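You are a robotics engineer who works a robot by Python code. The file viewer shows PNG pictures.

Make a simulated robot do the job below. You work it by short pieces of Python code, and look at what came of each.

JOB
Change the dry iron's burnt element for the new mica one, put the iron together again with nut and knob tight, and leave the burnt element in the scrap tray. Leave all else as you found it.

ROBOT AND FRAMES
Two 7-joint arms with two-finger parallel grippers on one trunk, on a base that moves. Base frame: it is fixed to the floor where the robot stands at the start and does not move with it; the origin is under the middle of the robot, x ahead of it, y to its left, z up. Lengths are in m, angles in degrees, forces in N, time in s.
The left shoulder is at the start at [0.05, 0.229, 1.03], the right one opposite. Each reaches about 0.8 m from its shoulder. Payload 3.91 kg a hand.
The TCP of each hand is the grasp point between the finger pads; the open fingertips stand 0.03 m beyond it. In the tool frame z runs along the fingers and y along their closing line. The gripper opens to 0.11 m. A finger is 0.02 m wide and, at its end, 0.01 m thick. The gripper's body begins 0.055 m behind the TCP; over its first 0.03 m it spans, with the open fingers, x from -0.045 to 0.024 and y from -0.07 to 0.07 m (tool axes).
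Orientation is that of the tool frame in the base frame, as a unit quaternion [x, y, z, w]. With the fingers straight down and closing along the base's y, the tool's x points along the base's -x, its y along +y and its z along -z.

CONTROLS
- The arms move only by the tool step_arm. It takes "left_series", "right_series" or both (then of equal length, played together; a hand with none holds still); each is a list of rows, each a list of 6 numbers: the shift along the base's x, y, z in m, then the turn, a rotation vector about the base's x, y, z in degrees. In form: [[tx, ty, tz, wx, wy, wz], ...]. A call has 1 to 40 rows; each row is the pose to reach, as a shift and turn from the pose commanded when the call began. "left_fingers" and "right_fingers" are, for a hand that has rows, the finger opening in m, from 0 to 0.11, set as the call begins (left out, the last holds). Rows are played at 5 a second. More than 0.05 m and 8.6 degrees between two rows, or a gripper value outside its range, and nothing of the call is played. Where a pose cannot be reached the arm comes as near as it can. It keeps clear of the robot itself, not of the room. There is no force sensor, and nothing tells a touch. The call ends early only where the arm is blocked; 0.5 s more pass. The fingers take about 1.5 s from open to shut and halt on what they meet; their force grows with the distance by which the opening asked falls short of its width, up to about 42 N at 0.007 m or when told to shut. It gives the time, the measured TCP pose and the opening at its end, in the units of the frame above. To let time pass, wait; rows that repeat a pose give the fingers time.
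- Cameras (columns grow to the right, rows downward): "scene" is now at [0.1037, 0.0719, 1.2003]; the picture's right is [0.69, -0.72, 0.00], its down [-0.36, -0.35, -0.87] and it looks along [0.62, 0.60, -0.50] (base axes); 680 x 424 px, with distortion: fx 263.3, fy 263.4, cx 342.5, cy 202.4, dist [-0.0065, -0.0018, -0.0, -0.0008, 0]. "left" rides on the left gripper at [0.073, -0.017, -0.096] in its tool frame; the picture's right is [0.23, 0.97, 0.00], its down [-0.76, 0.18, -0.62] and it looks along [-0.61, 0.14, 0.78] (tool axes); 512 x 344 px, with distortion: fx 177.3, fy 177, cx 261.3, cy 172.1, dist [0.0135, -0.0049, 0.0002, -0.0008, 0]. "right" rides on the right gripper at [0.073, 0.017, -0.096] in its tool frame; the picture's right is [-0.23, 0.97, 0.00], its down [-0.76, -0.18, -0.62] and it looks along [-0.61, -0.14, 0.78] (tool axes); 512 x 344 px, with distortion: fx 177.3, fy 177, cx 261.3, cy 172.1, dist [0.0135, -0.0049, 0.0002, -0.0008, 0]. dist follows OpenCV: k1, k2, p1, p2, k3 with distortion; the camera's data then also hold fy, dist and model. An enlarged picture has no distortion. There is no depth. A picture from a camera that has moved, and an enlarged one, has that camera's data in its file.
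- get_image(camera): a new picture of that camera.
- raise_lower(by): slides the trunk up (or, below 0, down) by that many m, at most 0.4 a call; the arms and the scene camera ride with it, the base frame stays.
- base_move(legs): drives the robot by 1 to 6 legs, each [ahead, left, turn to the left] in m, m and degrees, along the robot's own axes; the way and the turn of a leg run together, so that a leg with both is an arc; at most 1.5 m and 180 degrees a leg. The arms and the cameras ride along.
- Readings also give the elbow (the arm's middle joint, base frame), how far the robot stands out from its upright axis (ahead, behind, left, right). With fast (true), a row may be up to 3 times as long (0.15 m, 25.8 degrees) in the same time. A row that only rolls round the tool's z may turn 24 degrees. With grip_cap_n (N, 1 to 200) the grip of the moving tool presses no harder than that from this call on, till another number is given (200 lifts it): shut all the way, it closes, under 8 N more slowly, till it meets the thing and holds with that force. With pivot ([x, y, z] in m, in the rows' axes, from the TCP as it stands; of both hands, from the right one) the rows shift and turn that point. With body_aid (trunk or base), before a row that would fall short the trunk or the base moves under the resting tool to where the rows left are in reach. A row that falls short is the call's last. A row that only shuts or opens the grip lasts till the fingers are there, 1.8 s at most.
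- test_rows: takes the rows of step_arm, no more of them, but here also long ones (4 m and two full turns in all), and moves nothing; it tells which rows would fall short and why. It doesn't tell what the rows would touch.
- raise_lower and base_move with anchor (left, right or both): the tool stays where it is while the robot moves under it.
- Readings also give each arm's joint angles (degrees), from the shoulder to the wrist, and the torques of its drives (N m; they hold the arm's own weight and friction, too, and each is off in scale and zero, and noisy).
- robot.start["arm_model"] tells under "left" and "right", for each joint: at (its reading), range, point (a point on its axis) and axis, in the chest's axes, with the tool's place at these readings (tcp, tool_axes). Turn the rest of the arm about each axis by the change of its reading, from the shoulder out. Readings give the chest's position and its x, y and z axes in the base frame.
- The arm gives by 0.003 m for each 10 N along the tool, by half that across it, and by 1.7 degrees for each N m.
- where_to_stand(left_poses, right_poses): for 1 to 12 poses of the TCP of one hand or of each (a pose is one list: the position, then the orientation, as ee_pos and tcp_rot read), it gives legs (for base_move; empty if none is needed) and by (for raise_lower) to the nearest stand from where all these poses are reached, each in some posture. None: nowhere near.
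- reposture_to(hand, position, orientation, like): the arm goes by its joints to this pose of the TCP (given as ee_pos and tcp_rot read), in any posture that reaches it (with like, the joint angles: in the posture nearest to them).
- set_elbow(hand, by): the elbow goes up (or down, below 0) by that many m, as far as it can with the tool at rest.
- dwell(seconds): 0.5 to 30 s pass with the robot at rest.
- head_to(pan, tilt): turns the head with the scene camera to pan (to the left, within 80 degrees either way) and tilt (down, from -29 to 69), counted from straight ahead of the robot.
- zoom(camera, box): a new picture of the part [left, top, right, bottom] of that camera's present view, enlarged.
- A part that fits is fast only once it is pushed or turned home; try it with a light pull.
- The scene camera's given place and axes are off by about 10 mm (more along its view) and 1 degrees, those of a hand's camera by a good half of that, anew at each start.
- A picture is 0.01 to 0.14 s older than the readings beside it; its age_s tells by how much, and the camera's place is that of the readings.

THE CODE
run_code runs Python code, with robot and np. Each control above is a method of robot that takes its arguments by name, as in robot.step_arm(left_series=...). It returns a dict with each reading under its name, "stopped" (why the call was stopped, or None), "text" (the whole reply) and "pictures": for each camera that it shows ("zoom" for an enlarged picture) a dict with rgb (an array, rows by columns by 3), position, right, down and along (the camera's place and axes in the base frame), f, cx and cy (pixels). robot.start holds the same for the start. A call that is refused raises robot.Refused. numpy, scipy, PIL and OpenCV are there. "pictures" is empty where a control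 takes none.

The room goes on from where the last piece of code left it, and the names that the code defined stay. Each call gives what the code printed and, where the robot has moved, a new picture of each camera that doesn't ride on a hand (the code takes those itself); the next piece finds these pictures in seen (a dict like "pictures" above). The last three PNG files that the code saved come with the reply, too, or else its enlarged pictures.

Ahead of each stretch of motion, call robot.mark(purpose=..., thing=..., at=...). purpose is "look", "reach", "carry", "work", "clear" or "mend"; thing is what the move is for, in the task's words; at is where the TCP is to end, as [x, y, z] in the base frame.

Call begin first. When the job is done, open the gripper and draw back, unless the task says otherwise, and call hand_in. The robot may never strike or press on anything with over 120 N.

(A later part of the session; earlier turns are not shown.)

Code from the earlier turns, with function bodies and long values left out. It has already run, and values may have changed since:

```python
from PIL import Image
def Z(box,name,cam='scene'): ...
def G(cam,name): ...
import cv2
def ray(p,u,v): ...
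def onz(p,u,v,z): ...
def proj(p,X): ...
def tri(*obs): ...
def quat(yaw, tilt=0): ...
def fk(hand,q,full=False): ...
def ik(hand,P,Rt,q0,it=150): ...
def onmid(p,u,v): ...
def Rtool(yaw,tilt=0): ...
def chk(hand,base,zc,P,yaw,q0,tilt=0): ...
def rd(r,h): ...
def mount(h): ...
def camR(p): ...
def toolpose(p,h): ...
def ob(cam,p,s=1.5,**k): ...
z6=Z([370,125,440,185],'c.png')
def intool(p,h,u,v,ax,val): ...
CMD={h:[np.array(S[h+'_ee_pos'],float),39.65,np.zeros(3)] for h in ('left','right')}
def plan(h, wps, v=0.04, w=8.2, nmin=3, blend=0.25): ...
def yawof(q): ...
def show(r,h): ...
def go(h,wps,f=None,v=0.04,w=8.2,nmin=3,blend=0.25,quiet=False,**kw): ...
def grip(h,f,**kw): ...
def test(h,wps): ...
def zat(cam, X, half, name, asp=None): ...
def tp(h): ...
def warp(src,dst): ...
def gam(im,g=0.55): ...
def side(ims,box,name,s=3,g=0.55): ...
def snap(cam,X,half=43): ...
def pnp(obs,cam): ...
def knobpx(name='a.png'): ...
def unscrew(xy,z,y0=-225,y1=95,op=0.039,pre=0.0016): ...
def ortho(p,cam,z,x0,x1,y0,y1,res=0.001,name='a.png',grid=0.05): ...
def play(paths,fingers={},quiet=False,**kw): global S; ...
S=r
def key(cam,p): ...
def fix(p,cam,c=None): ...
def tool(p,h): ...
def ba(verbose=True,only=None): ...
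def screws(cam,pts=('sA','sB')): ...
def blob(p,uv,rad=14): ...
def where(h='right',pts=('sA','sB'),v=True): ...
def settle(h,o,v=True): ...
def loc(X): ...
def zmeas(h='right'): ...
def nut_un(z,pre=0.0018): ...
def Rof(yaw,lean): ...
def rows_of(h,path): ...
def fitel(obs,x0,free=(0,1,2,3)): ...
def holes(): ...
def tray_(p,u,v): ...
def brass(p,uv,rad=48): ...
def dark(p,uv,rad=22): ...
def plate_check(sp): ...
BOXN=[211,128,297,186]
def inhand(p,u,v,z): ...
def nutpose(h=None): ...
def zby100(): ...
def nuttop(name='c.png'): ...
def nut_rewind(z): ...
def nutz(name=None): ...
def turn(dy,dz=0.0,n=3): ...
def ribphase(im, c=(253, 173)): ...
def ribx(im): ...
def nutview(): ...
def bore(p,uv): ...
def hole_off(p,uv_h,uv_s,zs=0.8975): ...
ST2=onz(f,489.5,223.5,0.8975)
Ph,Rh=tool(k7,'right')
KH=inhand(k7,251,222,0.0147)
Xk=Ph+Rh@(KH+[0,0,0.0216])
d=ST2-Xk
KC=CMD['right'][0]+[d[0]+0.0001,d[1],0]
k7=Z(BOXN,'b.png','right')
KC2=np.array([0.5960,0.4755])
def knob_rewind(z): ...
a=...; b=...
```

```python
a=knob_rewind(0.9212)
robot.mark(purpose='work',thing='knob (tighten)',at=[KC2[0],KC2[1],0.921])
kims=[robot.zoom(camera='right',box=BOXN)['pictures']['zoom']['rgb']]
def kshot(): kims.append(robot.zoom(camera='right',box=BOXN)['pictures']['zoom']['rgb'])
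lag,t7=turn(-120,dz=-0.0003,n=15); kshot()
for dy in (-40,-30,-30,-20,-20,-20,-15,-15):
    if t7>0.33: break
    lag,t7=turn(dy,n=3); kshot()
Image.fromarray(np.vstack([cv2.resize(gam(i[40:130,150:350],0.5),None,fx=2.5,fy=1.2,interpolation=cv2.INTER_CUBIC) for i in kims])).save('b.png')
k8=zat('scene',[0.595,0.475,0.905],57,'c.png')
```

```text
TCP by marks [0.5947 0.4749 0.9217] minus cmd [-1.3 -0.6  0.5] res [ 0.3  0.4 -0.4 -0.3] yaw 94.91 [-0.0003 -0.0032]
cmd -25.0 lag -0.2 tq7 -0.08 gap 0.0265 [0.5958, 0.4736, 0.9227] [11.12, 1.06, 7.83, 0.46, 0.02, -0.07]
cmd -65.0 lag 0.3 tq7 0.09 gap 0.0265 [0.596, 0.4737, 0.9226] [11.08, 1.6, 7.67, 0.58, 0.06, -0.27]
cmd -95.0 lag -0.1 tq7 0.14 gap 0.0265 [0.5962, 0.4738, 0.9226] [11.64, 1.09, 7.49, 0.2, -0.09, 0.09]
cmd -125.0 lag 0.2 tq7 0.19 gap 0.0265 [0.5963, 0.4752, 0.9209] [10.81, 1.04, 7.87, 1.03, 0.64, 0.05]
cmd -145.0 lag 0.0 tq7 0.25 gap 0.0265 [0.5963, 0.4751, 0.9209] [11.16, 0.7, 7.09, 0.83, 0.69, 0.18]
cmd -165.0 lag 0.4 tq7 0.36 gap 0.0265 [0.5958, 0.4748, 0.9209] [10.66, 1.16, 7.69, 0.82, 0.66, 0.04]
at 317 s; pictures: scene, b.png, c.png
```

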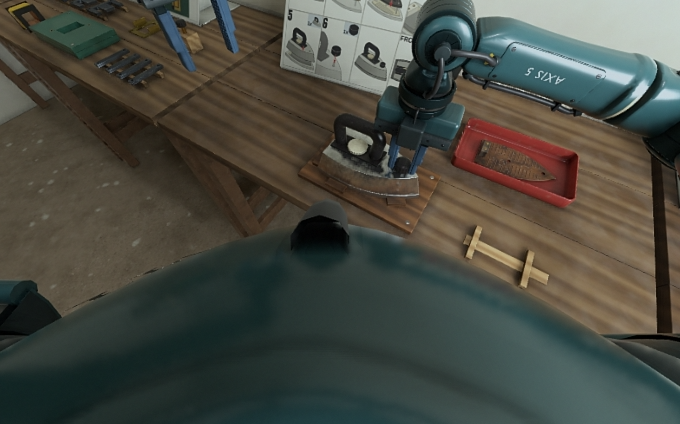

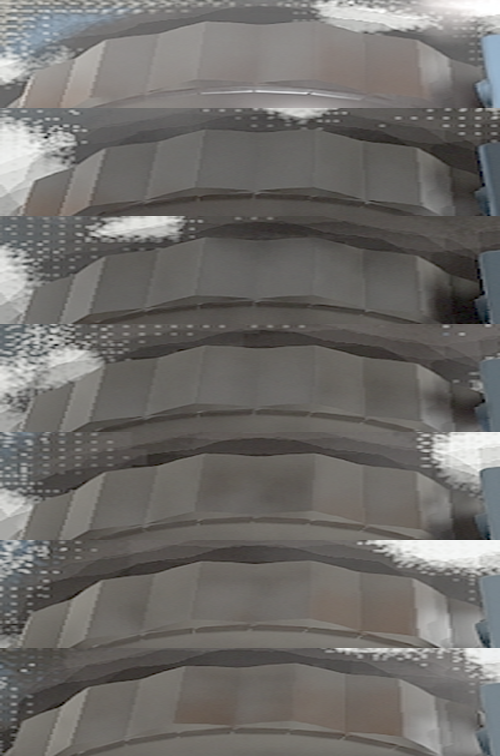

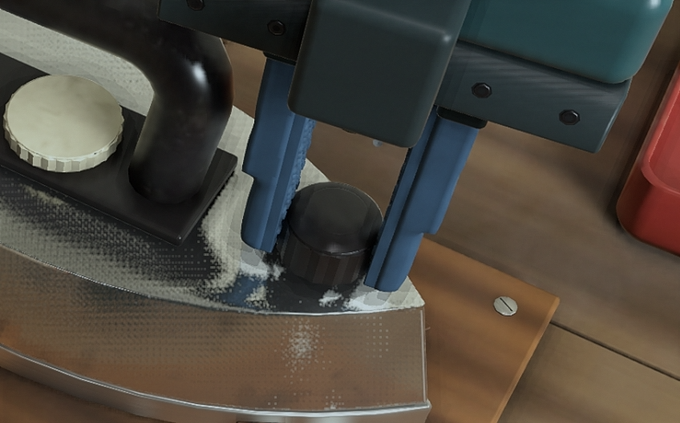

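```python
def knobview(): return robot.zoom(camera='scene',box=[344,130,458,201])['pictures']['zoom']
kv=[knobview()]; u=proj(fix(kv[0],'scene'),[0.5953,0.4755,0.897]).astype(int); kims=kims[-1:]; T7=[]
for dy in (-7,)*4:
    lag,t7=turn(dy,n=3); kshot(); kv.append(knobview()); T7.append(t7)
    if t7>0.9: break
side([s['rgb'] for s in kv],(u[0]-58,u[1]-50,u[0]+40,u[1]+60),'a.png',s=2.5,g=0.45)
Image.fromarray(np.vstack([cv2.resize(gam(i[35:130,150:350],0.5),None,fx=2.5,fy=1.5,interpolation=cv2.INTER_CUBIC) for i in kims])).save('b.png')
```

```text
cmd -172.0 lag 0.4 tq7 0.3 gap 0.0265 [0.5941, 0.4757, 0.9215] [11.18, 2.08, 7.89, 0.7, -0.04, -0.18]
cmd -179.0 lag 0.4 tq7 0.37 gap 0.0265 [0.594, 0.4757, 0.9215] [11.51, 1.42, 7.92, 0.01, 0.04, 0.01]
cmd -186.0 lag 0.8 tq7 0.36 gap 0.0265 [0.5938, 0.4758, 0.9215] [11.56, 1.73, 8.04, 0.11, -0.11, -0.02]
cmd -193.0 lag 0.7 tq7 0.42 gap 0.0268 [0.5937, 0.4759, 0.9215] [10.88, 2.93, 7.49, 0.62, -0.18, 0.29]
at 320 s; pictures: scene, a.png, b.png
```

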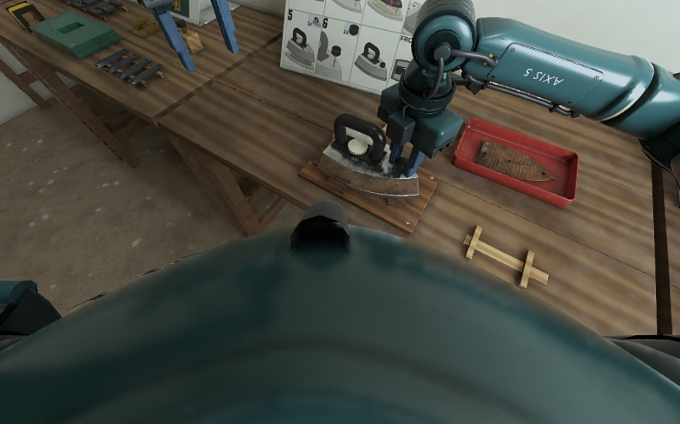

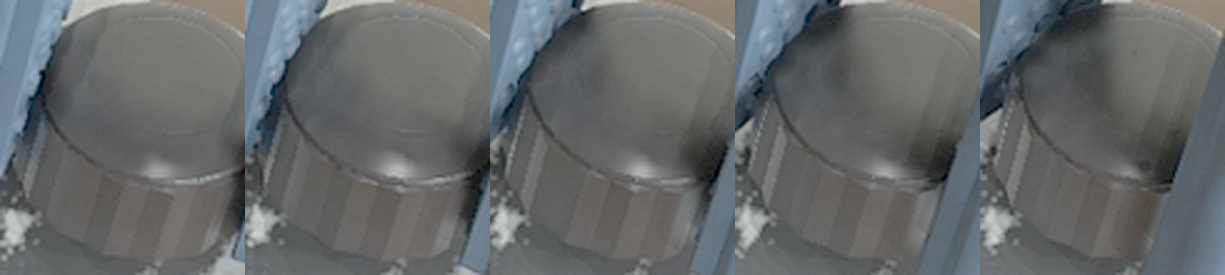

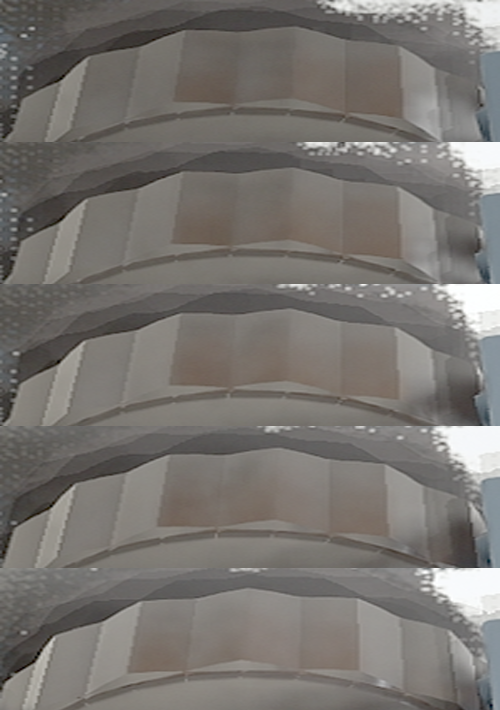

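```python
kims=kims[-1:]; kv=kv[-1:]
for dy in (-7,):
    lag,t7=turn(dy,n=3); kshot(); kv.append(knobview())
side([s['rgb'] for s in kv],(u[0]-58,u[1]-50,u[0]+40,u[1]+60),'a.png',s=4,g=0.45)
Image.fromarray(np.vstack([cv2.resize(gam(i[35:130,150:350],0.5),None,fx=2.5,fy=1.5,interpolation=cv2.INTER_CUBIC) for i in kims])).save('b.png')
```

```text
cmd -200.0 lag 0.7 tq7 0.32 gap 0.0269 [0.5937, 0.476, 0.9215] [11.36, 1.51, 7.82, 0.41, -0.1, 0.02]
at 321 s; pictures: scene, a.png, b.png
```

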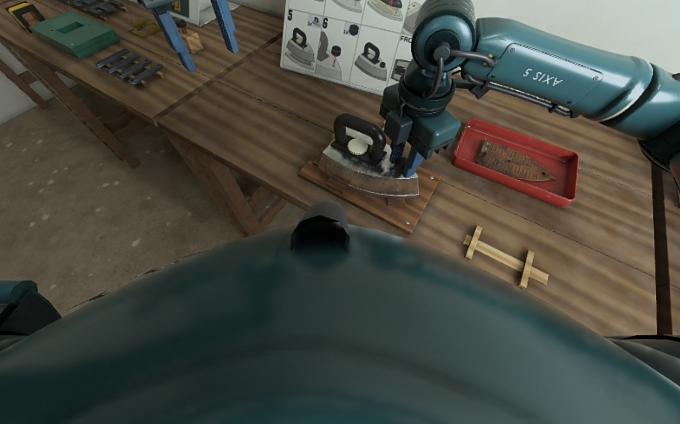

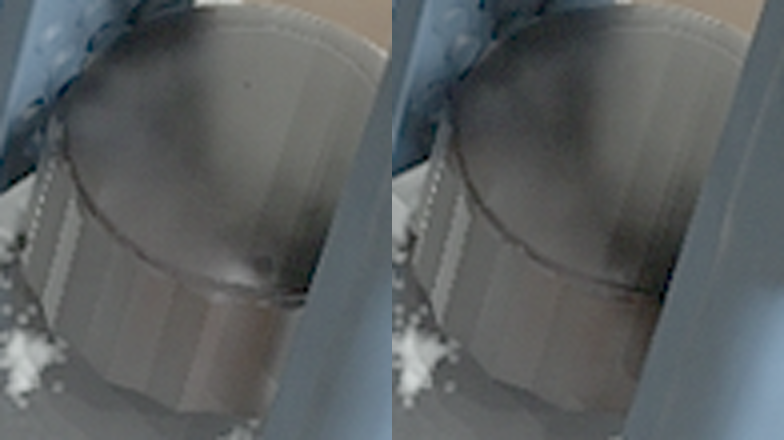

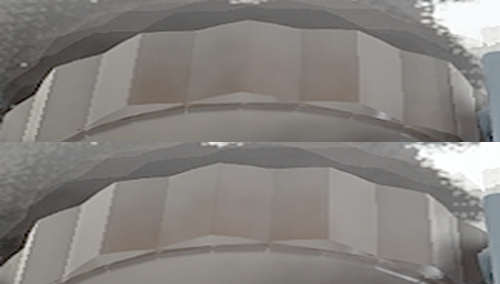

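```python
robot.mark(purpose='clear',thing='knob',at=[0.64,0.30,1.04])
grip('right',0.04,quiet=True)
go('right',[((KC2[0]-0.001,KC2[1],1.0),None),((0.64,0.30,1.04),-150)],v=0.03,blend=0.35)
where('scene')
kF=zat('scene',[0.595,0.475,0.895],57,'a.png')
fF=fix(kF,'scene'); f6=fix(z6,'scene')
o1=ortho(z6,'scene',0.9035,0.575,0.615,0.455,0.495,res=0.0001,name=None,grid=0.01); o2=ortho(kF,'scene',0.9035,0.575,0.615,0.455,0.495,res=0.0001,name=None,grid=0.01)
Image.fromarray(gam(np.hstack([o1,o2]),0.7)).save('b.png')
Z([285,90,600,300],'c.png');
```

```text
right t 324.3 stop None pos [0.6384, 0.2994, 1.0404] err mm [-1.6 -0.6  0.4] yaw -150.5 cmd -150.0 z-axis [ 0.003  0.005 -1.   ] gap 0.0396
   q [95.9, 71.0, -69.8, 129.4, -71.7, 108.2, 71.8] tq [7.38, 0.29, 7.01, -0.61, 0.05, -0.04, -0.1] chest z 1.1105
scene corr [ 0.1 -0.1  0. ] [-0.02 -0.01 -0.02] [ 0.1 -0.   0.   0. ]
at 324 s; pictures: scene, a.png, b.png, c.png
```

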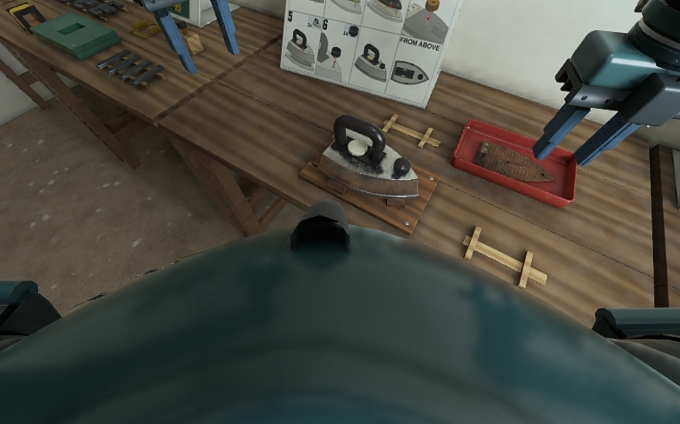

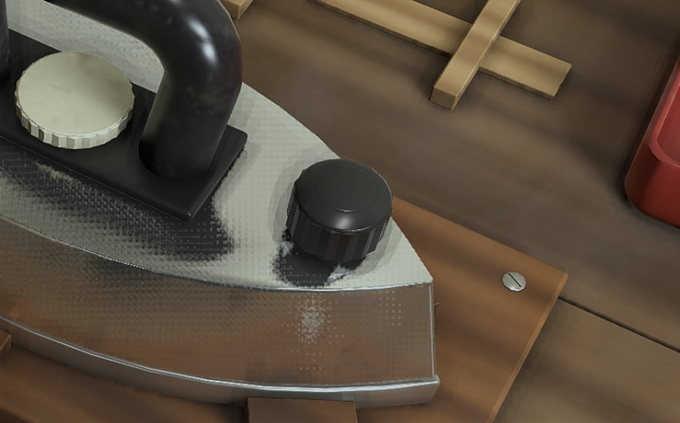

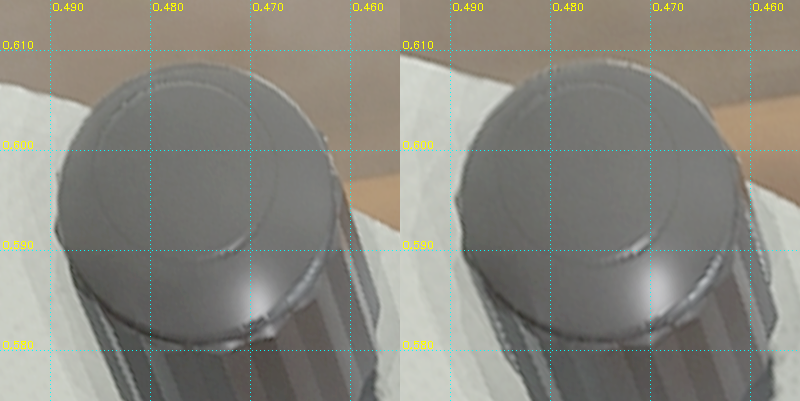

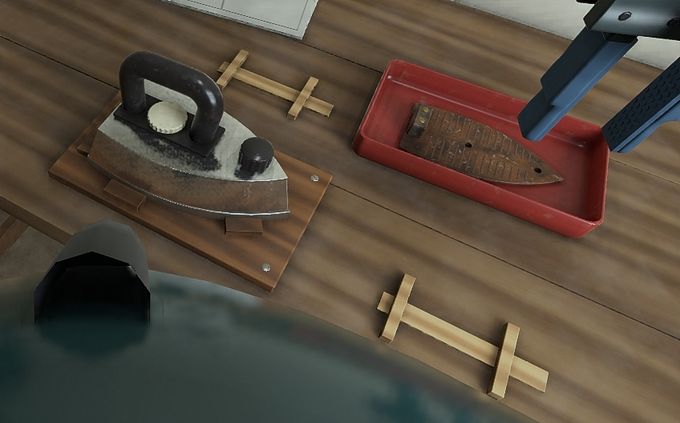

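```python
zat('right',[0.587,0.53,0.87],85,'a.png'); zat('scene',[0.58,0.545,0.86],70,'b.png'); G('left','c.png');
```

```text
at 324 s; pictures: a.png, b.png, c.png
```

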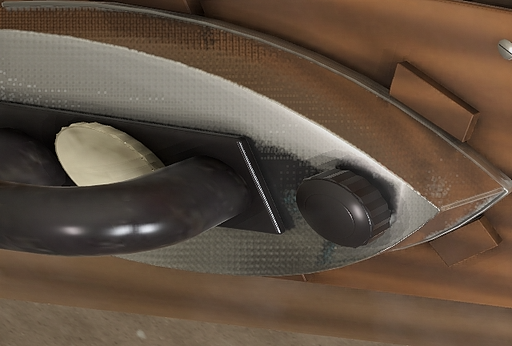

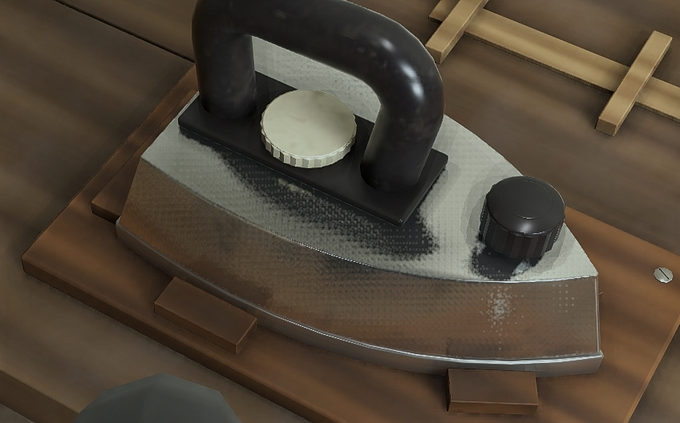

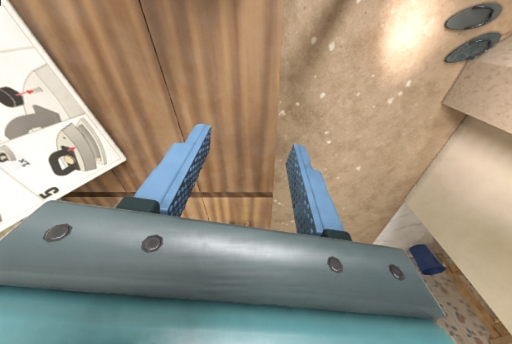

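Request:
hand_in()

```text
Handed in.
```

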